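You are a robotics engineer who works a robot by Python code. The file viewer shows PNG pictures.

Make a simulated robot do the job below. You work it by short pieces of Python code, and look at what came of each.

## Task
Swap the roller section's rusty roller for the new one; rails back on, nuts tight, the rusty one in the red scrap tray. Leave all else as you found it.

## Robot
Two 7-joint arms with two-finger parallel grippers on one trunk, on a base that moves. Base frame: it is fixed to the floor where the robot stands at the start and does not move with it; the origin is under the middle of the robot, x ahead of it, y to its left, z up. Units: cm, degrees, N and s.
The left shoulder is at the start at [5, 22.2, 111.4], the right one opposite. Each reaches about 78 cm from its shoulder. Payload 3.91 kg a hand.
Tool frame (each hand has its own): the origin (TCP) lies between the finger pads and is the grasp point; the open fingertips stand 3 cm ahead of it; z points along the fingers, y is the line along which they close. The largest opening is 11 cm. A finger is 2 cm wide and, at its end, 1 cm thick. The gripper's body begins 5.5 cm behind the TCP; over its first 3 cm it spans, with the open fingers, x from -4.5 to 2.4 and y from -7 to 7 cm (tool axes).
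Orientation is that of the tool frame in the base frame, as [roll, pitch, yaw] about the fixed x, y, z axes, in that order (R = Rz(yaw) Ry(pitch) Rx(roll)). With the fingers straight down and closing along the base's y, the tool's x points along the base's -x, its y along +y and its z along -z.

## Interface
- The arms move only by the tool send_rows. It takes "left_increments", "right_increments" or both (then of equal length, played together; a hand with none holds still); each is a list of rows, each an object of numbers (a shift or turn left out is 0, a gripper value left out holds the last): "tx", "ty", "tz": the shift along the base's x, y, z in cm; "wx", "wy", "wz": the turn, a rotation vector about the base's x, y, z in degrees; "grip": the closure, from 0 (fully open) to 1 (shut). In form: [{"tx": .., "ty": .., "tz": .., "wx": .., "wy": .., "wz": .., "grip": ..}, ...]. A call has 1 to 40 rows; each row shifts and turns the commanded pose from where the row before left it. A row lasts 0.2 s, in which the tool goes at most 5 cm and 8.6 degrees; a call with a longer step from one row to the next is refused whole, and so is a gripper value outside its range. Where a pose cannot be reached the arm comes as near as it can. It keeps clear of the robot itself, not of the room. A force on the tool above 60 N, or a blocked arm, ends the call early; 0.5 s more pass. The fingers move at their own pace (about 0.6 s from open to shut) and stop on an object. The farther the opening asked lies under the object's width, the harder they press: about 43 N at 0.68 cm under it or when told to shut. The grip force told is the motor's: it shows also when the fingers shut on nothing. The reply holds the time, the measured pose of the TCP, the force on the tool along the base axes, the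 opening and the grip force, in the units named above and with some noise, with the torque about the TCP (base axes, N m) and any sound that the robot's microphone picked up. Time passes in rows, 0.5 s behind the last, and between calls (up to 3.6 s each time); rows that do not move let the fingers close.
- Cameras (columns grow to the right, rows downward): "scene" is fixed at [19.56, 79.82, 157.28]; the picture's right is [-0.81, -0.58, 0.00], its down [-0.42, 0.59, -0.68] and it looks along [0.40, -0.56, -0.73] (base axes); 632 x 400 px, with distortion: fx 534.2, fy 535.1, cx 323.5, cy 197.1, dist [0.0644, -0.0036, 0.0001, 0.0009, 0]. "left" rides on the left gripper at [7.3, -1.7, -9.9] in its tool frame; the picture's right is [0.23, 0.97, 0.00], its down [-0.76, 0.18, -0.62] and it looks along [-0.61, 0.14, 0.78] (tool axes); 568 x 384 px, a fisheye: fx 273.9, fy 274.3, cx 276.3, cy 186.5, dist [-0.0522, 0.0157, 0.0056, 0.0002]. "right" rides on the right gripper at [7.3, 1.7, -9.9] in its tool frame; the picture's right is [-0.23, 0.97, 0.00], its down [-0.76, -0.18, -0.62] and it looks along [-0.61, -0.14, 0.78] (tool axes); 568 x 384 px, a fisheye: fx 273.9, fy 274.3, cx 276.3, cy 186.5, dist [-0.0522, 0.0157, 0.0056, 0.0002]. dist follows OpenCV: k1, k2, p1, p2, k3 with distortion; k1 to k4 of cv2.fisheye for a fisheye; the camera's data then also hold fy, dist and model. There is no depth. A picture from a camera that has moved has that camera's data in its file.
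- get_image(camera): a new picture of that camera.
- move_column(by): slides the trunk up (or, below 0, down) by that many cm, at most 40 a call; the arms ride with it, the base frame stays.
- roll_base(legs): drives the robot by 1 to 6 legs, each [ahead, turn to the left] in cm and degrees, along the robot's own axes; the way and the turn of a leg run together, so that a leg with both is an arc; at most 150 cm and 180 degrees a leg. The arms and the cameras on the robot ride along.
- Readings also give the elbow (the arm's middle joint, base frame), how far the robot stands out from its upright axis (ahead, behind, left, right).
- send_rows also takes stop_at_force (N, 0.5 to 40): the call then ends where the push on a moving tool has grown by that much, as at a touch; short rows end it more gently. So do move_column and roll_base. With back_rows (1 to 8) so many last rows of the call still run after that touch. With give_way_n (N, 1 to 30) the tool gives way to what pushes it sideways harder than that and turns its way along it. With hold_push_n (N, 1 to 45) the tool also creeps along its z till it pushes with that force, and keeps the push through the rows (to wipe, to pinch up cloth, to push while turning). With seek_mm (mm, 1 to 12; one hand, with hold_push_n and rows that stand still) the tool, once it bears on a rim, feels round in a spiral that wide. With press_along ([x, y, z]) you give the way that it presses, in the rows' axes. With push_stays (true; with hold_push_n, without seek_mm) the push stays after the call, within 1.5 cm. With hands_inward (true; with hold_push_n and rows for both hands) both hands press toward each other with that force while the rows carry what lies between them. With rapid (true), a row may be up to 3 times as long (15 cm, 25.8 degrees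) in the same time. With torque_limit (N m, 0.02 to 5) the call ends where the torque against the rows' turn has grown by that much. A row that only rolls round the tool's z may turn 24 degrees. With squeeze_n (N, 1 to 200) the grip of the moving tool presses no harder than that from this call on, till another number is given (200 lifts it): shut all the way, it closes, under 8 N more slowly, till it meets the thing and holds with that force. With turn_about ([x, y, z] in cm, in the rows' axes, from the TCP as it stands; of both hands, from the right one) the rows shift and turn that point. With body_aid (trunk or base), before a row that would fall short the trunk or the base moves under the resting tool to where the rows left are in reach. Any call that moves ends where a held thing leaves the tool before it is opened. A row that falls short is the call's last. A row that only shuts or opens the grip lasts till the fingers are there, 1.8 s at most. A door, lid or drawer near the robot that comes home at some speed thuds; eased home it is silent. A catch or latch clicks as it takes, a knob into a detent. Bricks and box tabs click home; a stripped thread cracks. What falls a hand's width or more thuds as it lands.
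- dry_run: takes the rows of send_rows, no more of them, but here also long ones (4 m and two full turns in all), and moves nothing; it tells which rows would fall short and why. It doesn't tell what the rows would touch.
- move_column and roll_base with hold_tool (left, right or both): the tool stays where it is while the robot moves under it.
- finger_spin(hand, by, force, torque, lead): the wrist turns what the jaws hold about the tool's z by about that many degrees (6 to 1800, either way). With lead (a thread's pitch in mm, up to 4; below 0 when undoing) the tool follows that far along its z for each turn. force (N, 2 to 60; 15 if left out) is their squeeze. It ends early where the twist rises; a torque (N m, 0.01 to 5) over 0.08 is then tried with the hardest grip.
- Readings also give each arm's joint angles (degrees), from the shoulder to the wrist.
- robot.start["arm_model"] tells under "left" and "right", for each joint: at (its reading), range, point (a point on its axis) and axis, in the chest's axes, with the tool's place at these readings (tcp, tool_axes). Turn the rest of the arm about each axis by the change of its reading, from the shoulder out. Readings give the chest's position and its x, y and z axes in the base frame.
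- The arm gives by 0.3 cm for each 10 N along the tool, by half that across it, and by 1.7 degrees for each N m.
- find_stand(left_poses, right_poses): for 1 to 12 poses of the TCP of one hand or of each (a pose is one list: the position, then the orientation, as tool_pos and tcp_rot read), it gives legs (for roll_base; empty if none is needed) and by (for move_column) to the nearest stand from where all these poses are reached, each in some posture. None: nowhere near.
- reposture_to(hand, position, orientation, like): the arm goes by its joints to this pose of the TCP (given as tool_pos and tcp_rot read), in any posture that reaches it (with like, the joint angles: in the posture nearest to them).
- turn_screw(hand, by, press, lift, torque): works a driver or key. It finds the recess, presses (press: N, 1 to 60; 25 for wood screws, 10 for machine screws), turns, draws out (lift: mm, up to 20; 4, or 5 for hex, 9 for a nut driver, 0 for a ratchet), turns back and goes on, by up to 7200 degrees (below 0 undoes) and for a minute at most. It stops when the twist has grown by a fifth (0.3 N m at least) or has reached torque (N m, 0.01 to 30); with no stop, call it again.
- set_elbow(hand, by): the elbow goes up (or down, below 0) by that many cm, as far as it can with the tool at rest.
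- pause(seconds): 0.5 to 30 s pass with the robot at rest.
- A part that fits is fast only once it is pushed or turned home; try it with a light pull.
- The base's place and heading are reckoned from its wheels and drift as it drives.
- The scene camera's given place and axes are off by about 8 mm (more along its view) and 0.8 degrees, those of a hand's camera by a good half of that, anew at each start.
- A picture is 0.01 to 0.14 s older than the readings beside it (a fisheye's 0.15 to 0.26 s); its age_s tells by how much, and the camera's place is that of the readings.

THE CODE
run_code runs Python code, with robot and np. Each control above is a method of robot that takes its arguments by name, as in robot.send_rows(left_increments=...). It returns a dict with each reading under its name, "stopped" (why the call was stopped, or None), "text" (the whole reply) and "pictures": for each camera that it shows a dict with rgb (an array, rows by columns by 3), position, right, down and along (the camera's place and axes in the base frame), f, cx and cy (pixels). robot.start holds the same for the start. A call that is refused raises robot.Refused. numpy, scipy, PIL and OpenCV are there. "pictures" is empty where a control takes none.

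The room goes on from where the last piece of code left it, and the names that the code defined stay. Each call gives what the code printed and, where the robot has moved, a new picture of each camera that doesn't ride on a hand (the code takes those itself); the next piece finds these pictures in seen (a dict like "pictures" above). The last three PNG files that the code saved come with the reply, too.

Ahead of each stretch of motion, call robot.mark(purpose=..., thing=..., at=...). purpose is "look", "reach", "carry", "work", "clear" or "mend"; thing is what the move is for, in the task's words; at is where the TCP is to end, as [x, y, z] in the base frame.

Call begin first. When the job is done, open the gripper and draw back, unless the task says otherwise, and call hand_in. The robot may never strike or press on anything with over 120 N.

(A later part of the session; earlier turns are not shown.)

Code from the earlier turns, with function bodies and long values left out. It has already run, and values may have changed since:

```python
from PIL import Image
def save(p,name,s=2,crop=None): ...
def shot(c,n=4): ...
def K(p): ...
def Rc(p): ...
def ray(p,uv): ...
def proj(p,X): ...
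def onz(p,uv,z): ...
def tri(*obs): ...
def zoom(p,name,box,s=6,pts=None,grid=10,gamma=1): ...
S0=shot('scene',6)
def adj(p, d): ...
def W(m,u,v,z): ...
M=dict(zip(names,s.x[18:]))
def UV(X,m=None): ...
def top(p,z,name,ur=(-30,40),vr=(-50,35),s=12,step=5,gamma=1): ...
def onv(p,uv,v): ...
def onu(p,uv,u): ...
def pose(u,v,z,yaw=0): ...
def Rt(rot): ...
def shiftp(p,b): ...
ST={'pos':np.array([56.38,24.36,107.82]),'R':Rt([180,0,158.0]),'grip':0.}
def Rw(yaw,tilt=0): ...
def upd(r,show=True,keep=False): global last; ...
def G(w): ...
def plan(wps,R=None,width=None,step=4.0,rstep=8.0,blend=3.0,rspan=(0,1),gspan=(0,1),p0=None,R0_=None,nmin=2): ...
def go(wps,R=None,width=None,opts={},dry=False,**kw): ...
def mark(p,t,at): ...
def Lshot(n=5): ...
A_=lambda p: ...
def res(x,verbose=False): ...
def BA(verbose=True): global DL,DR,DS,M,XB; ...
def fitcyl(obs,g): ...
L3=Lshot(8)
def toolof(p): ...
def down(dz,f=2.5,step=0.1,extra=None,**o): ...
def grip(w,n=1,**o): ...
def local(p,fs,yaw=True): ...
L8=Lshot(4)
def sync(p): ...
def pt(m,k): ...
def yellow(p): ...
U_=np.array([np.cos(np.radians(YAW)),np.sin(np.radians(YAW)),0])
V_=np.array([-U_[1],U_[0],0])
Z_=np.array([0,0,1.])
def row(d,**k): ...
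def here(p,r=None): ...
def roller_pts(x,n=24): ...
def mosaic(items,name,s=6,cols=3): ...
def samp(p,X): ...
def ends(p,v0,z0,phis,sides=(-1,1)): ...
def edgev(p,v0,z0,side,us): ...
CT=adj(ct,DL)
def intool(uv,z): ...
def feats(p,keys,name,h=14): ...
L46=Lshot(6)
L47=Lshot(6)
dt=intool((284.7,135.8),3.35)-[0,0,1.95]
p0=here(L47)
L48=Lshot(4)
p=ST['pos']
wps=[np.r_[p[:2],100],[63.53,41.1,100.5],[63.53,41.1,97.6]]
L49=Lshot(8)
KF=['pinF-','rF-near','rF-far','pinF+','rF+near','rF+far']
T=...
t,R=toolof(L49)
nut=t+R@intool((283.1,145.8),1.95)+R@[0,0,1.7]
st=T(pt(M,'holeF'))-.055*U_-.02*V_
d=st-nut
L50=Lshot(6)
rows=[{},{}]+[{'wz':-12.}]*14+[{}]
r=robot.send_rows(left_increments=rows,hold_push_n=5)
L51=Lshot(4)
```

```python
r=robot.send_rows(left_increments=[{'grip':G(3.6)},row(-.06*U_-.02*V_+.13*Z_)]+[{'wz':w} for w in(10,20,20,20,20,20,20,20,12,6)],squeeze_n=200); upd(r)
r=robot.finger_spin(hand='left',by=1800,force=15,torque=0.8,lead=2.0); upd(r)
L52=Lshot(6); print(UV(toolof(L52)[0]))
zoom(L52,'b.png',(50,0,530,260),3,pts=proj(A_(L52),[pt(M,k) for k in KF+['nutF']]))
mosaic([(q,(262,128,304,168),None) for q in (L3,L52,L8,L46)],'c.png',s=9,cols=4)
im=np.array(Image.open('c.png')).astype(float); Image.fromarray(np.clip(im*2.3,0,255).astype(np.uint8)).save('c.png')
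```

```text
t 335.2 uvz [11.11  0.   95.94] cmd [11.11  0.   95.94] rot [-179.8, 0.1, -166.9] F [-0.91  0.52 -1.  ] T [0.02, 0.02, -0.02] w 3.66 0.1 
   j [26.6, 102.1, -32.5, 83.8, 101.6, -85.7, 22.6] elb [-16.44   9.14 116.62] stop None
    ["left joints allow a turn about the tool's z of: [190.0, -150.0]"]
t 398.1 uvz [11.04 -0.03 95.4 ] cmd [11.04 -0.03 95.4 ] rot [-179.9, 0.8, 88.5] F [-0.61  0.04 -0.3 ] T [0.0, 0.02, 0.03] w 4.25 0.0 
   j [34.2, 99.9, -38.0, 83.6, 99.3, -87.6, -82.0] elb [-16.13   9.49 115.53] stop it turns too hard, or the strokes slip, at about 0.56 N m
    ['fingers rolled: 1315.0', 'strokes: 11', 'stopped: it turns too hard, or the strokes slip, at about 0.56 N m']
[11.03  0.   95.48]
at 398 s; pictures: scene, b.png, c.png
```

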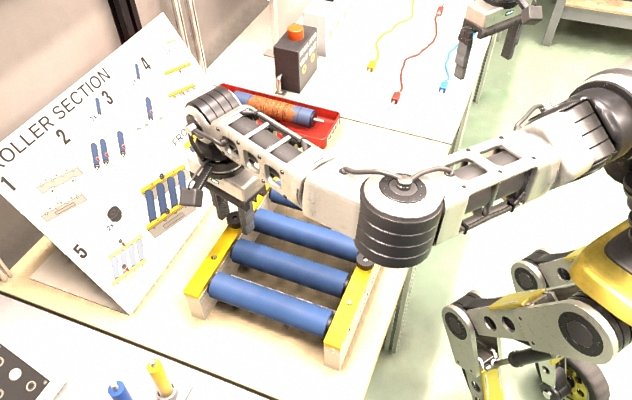

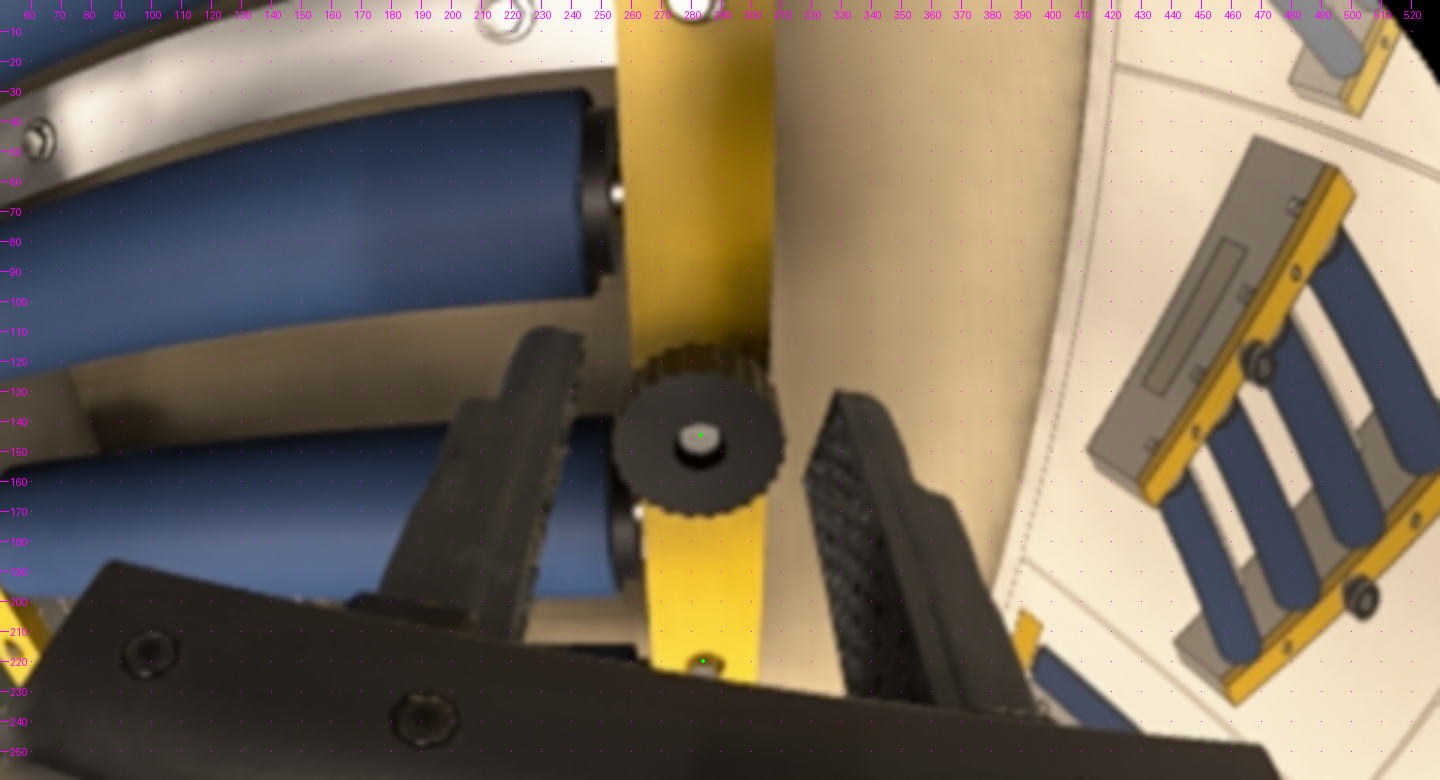

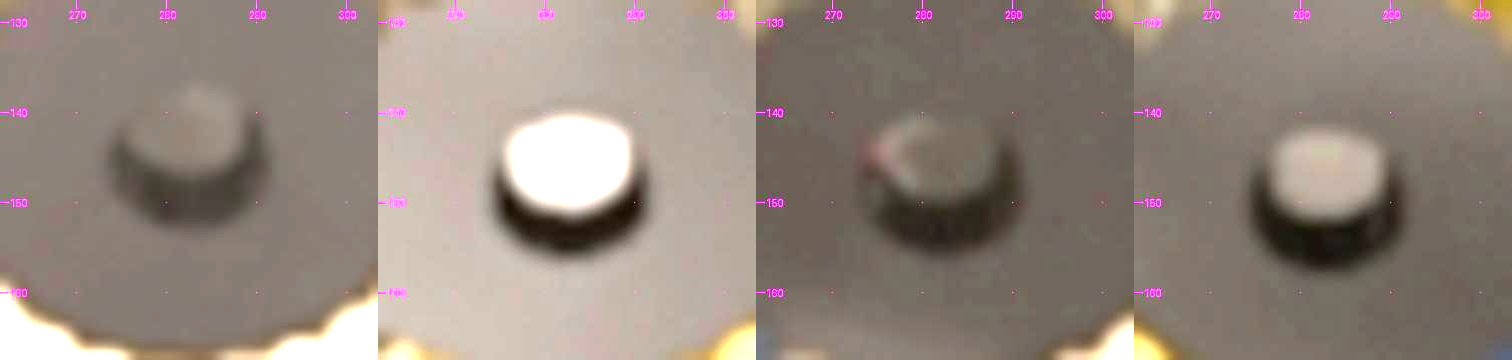

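```python
ST['pos']=here(L52); tgt=W(M,-6,-22,111)
mark('clear','far nut',tgt)
wps=[ST['pos']+[0,0,8],tgt]
t=robot.dry_run(left_increments=plan(wps))['text']; assert 'every row' in t
r=go(wps,width=11,gspan=(.12,1),blend=4)
S5=shot('scene',6); L53=Lshot(3); R5=shot('right')
Image.fromarray(np.vstack([S0['rgb'],S5['rgb']])).resize((1264,1600),Image.LANCZOS).save('a.png'); save(L53,'b.png',2); zoom(R5,'c.png',(330,0,568,290),4)
```

```text
t 400.7 uvz [ -5.9  -21.91 111.09] cmd [ -6. -22. 111.] rot [179.9, 0.6, 88.7] F [-0.28 -0.76 -0.1 ] T [0.0, -0.03, 0.01] w 11.01 0.1 
   j [4.4, 123.4, 17.7, 119.1, 129.9, -90.6, -35.9] elb [-17.84   4.47 128.38] stop None
    ["left joints allow a turn about the tool's z of: [140.0, -220.0]"]
at 401 s; pictures: scene, a.png, b.png, c.png
```

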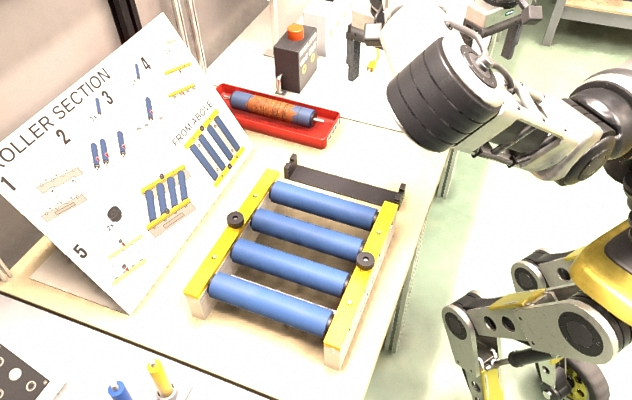

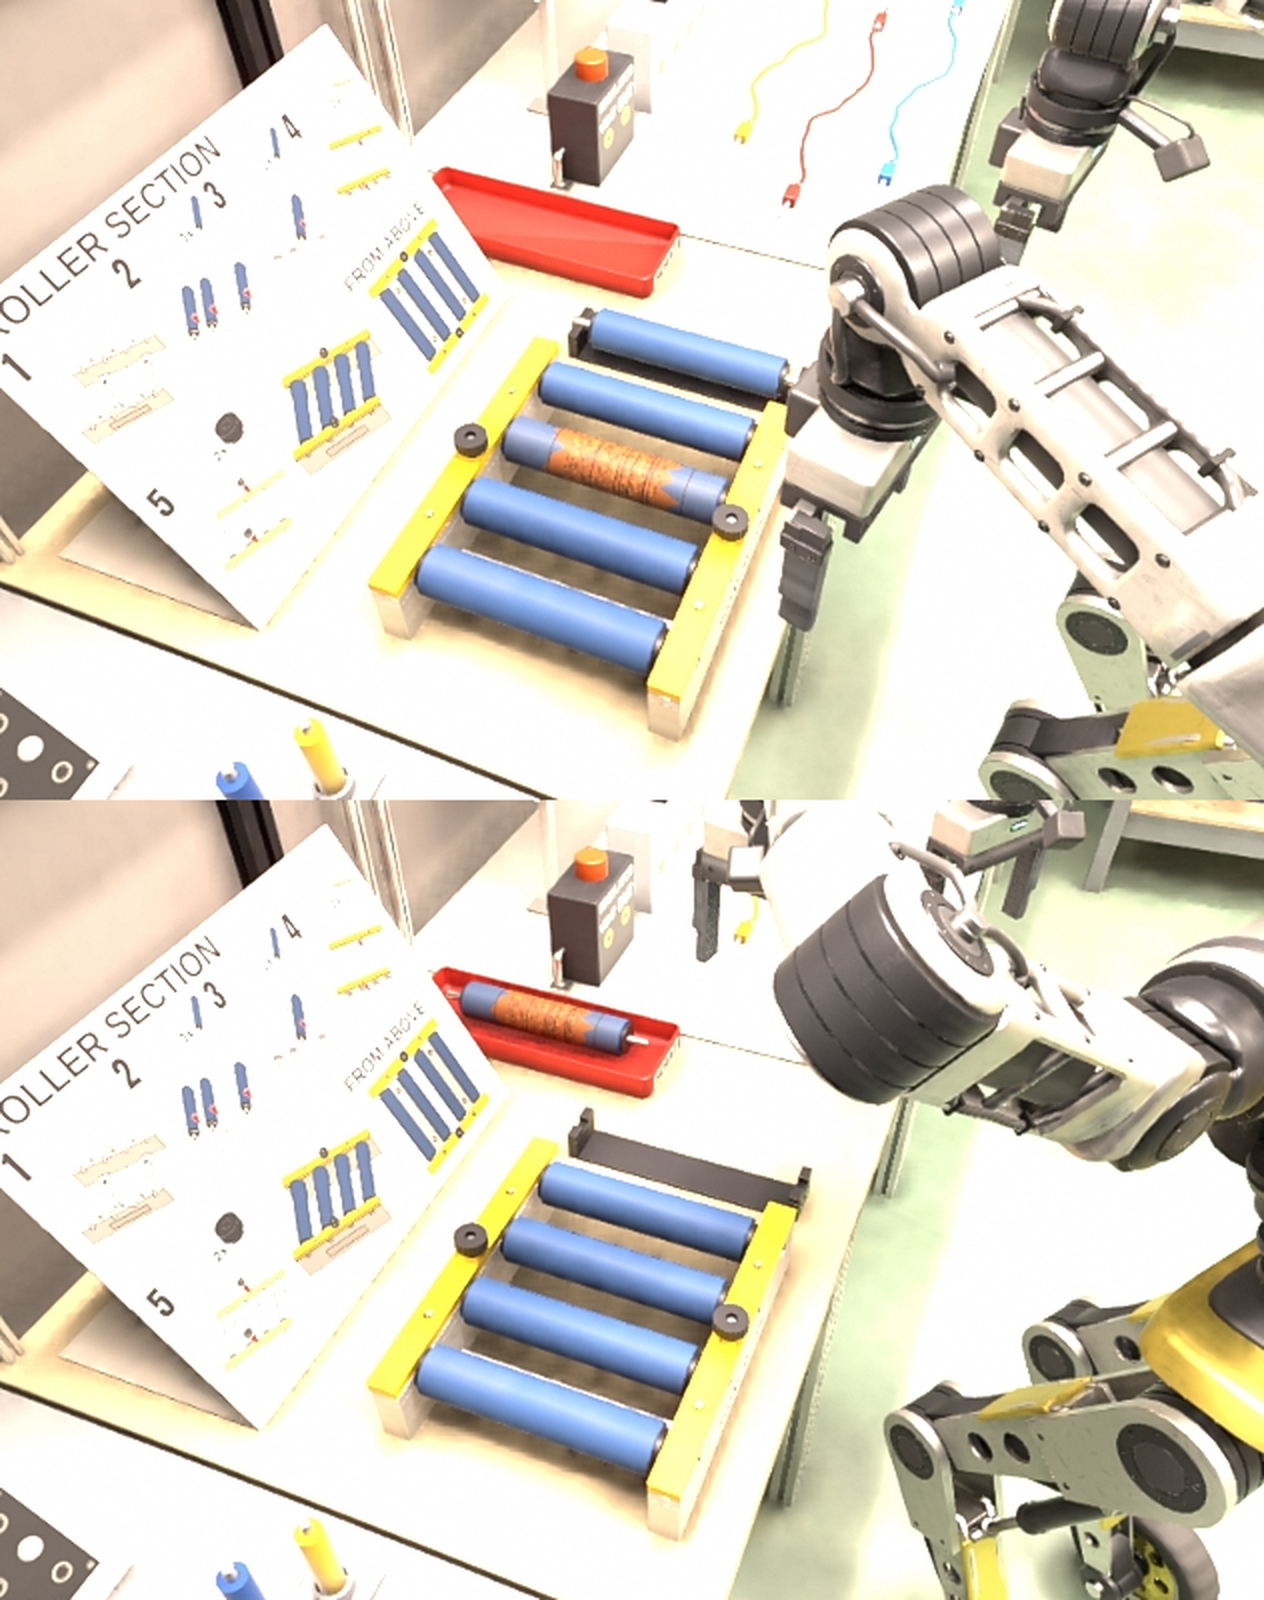

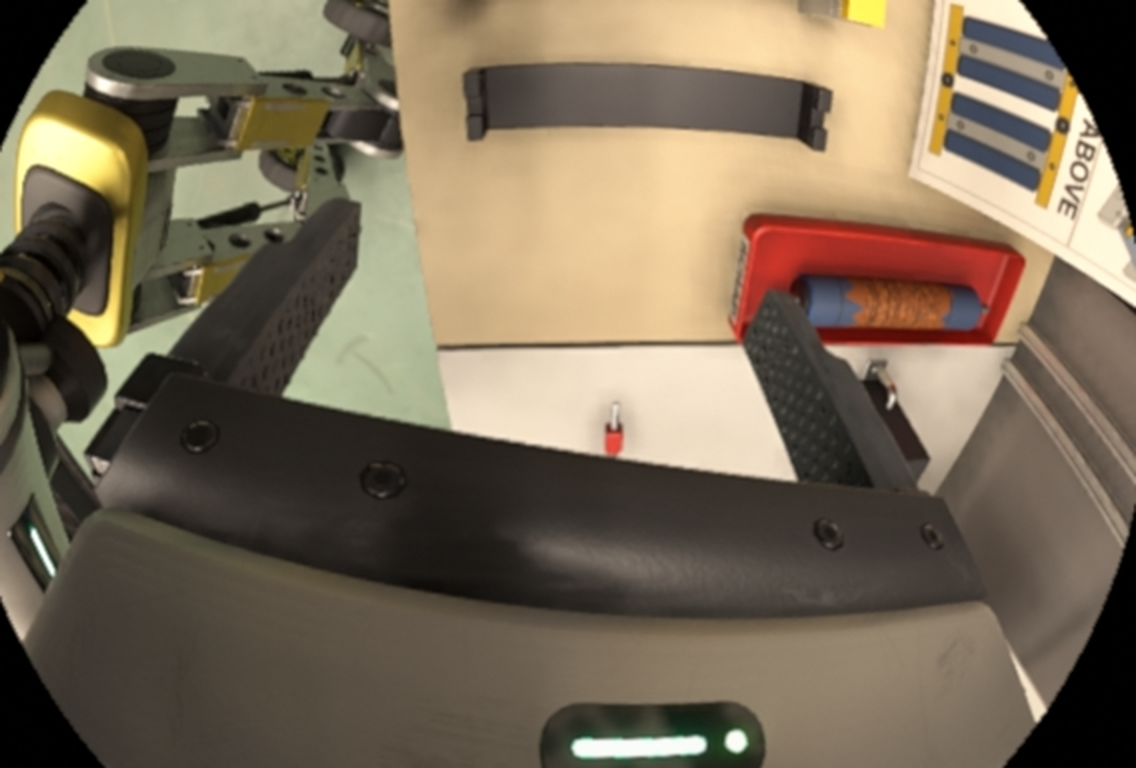

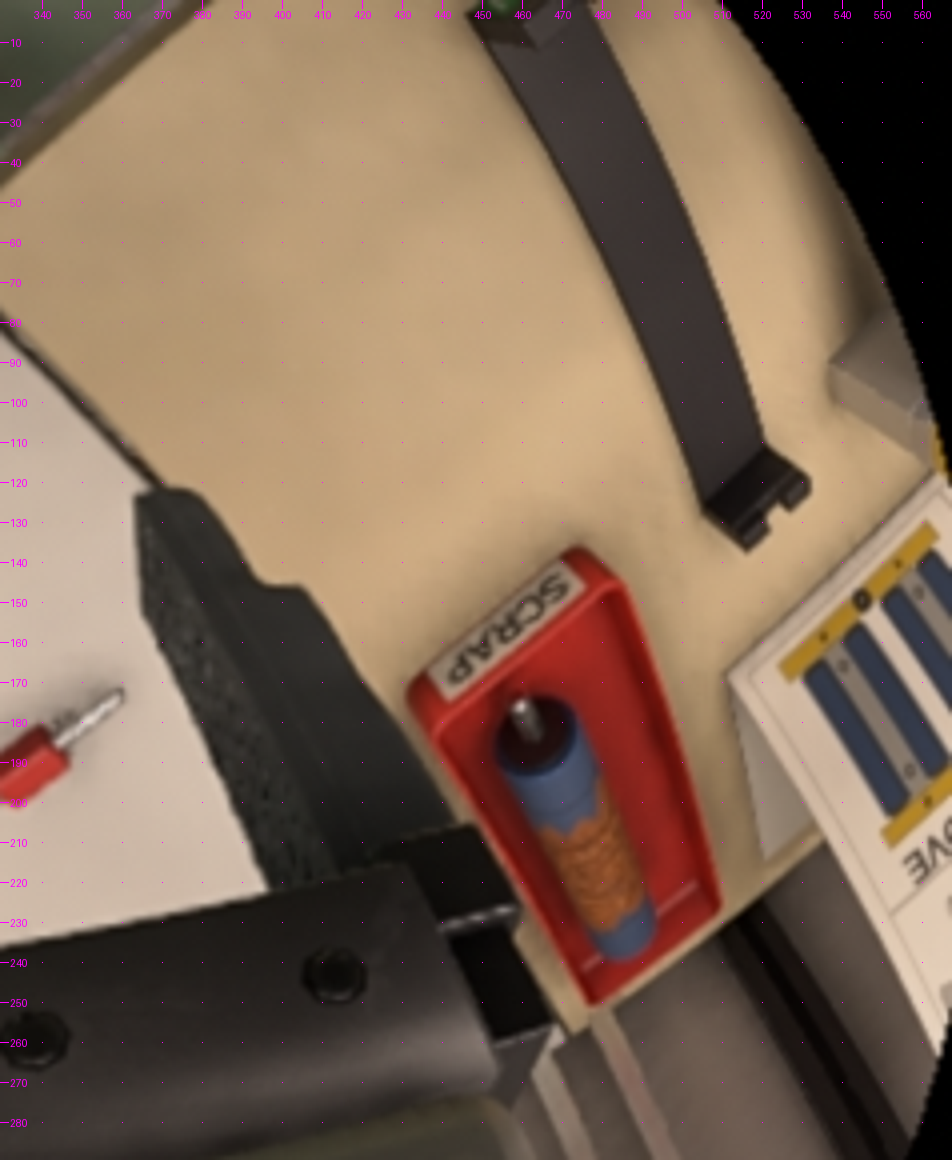

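Request:
hand_in()

```text
Handed in.
```

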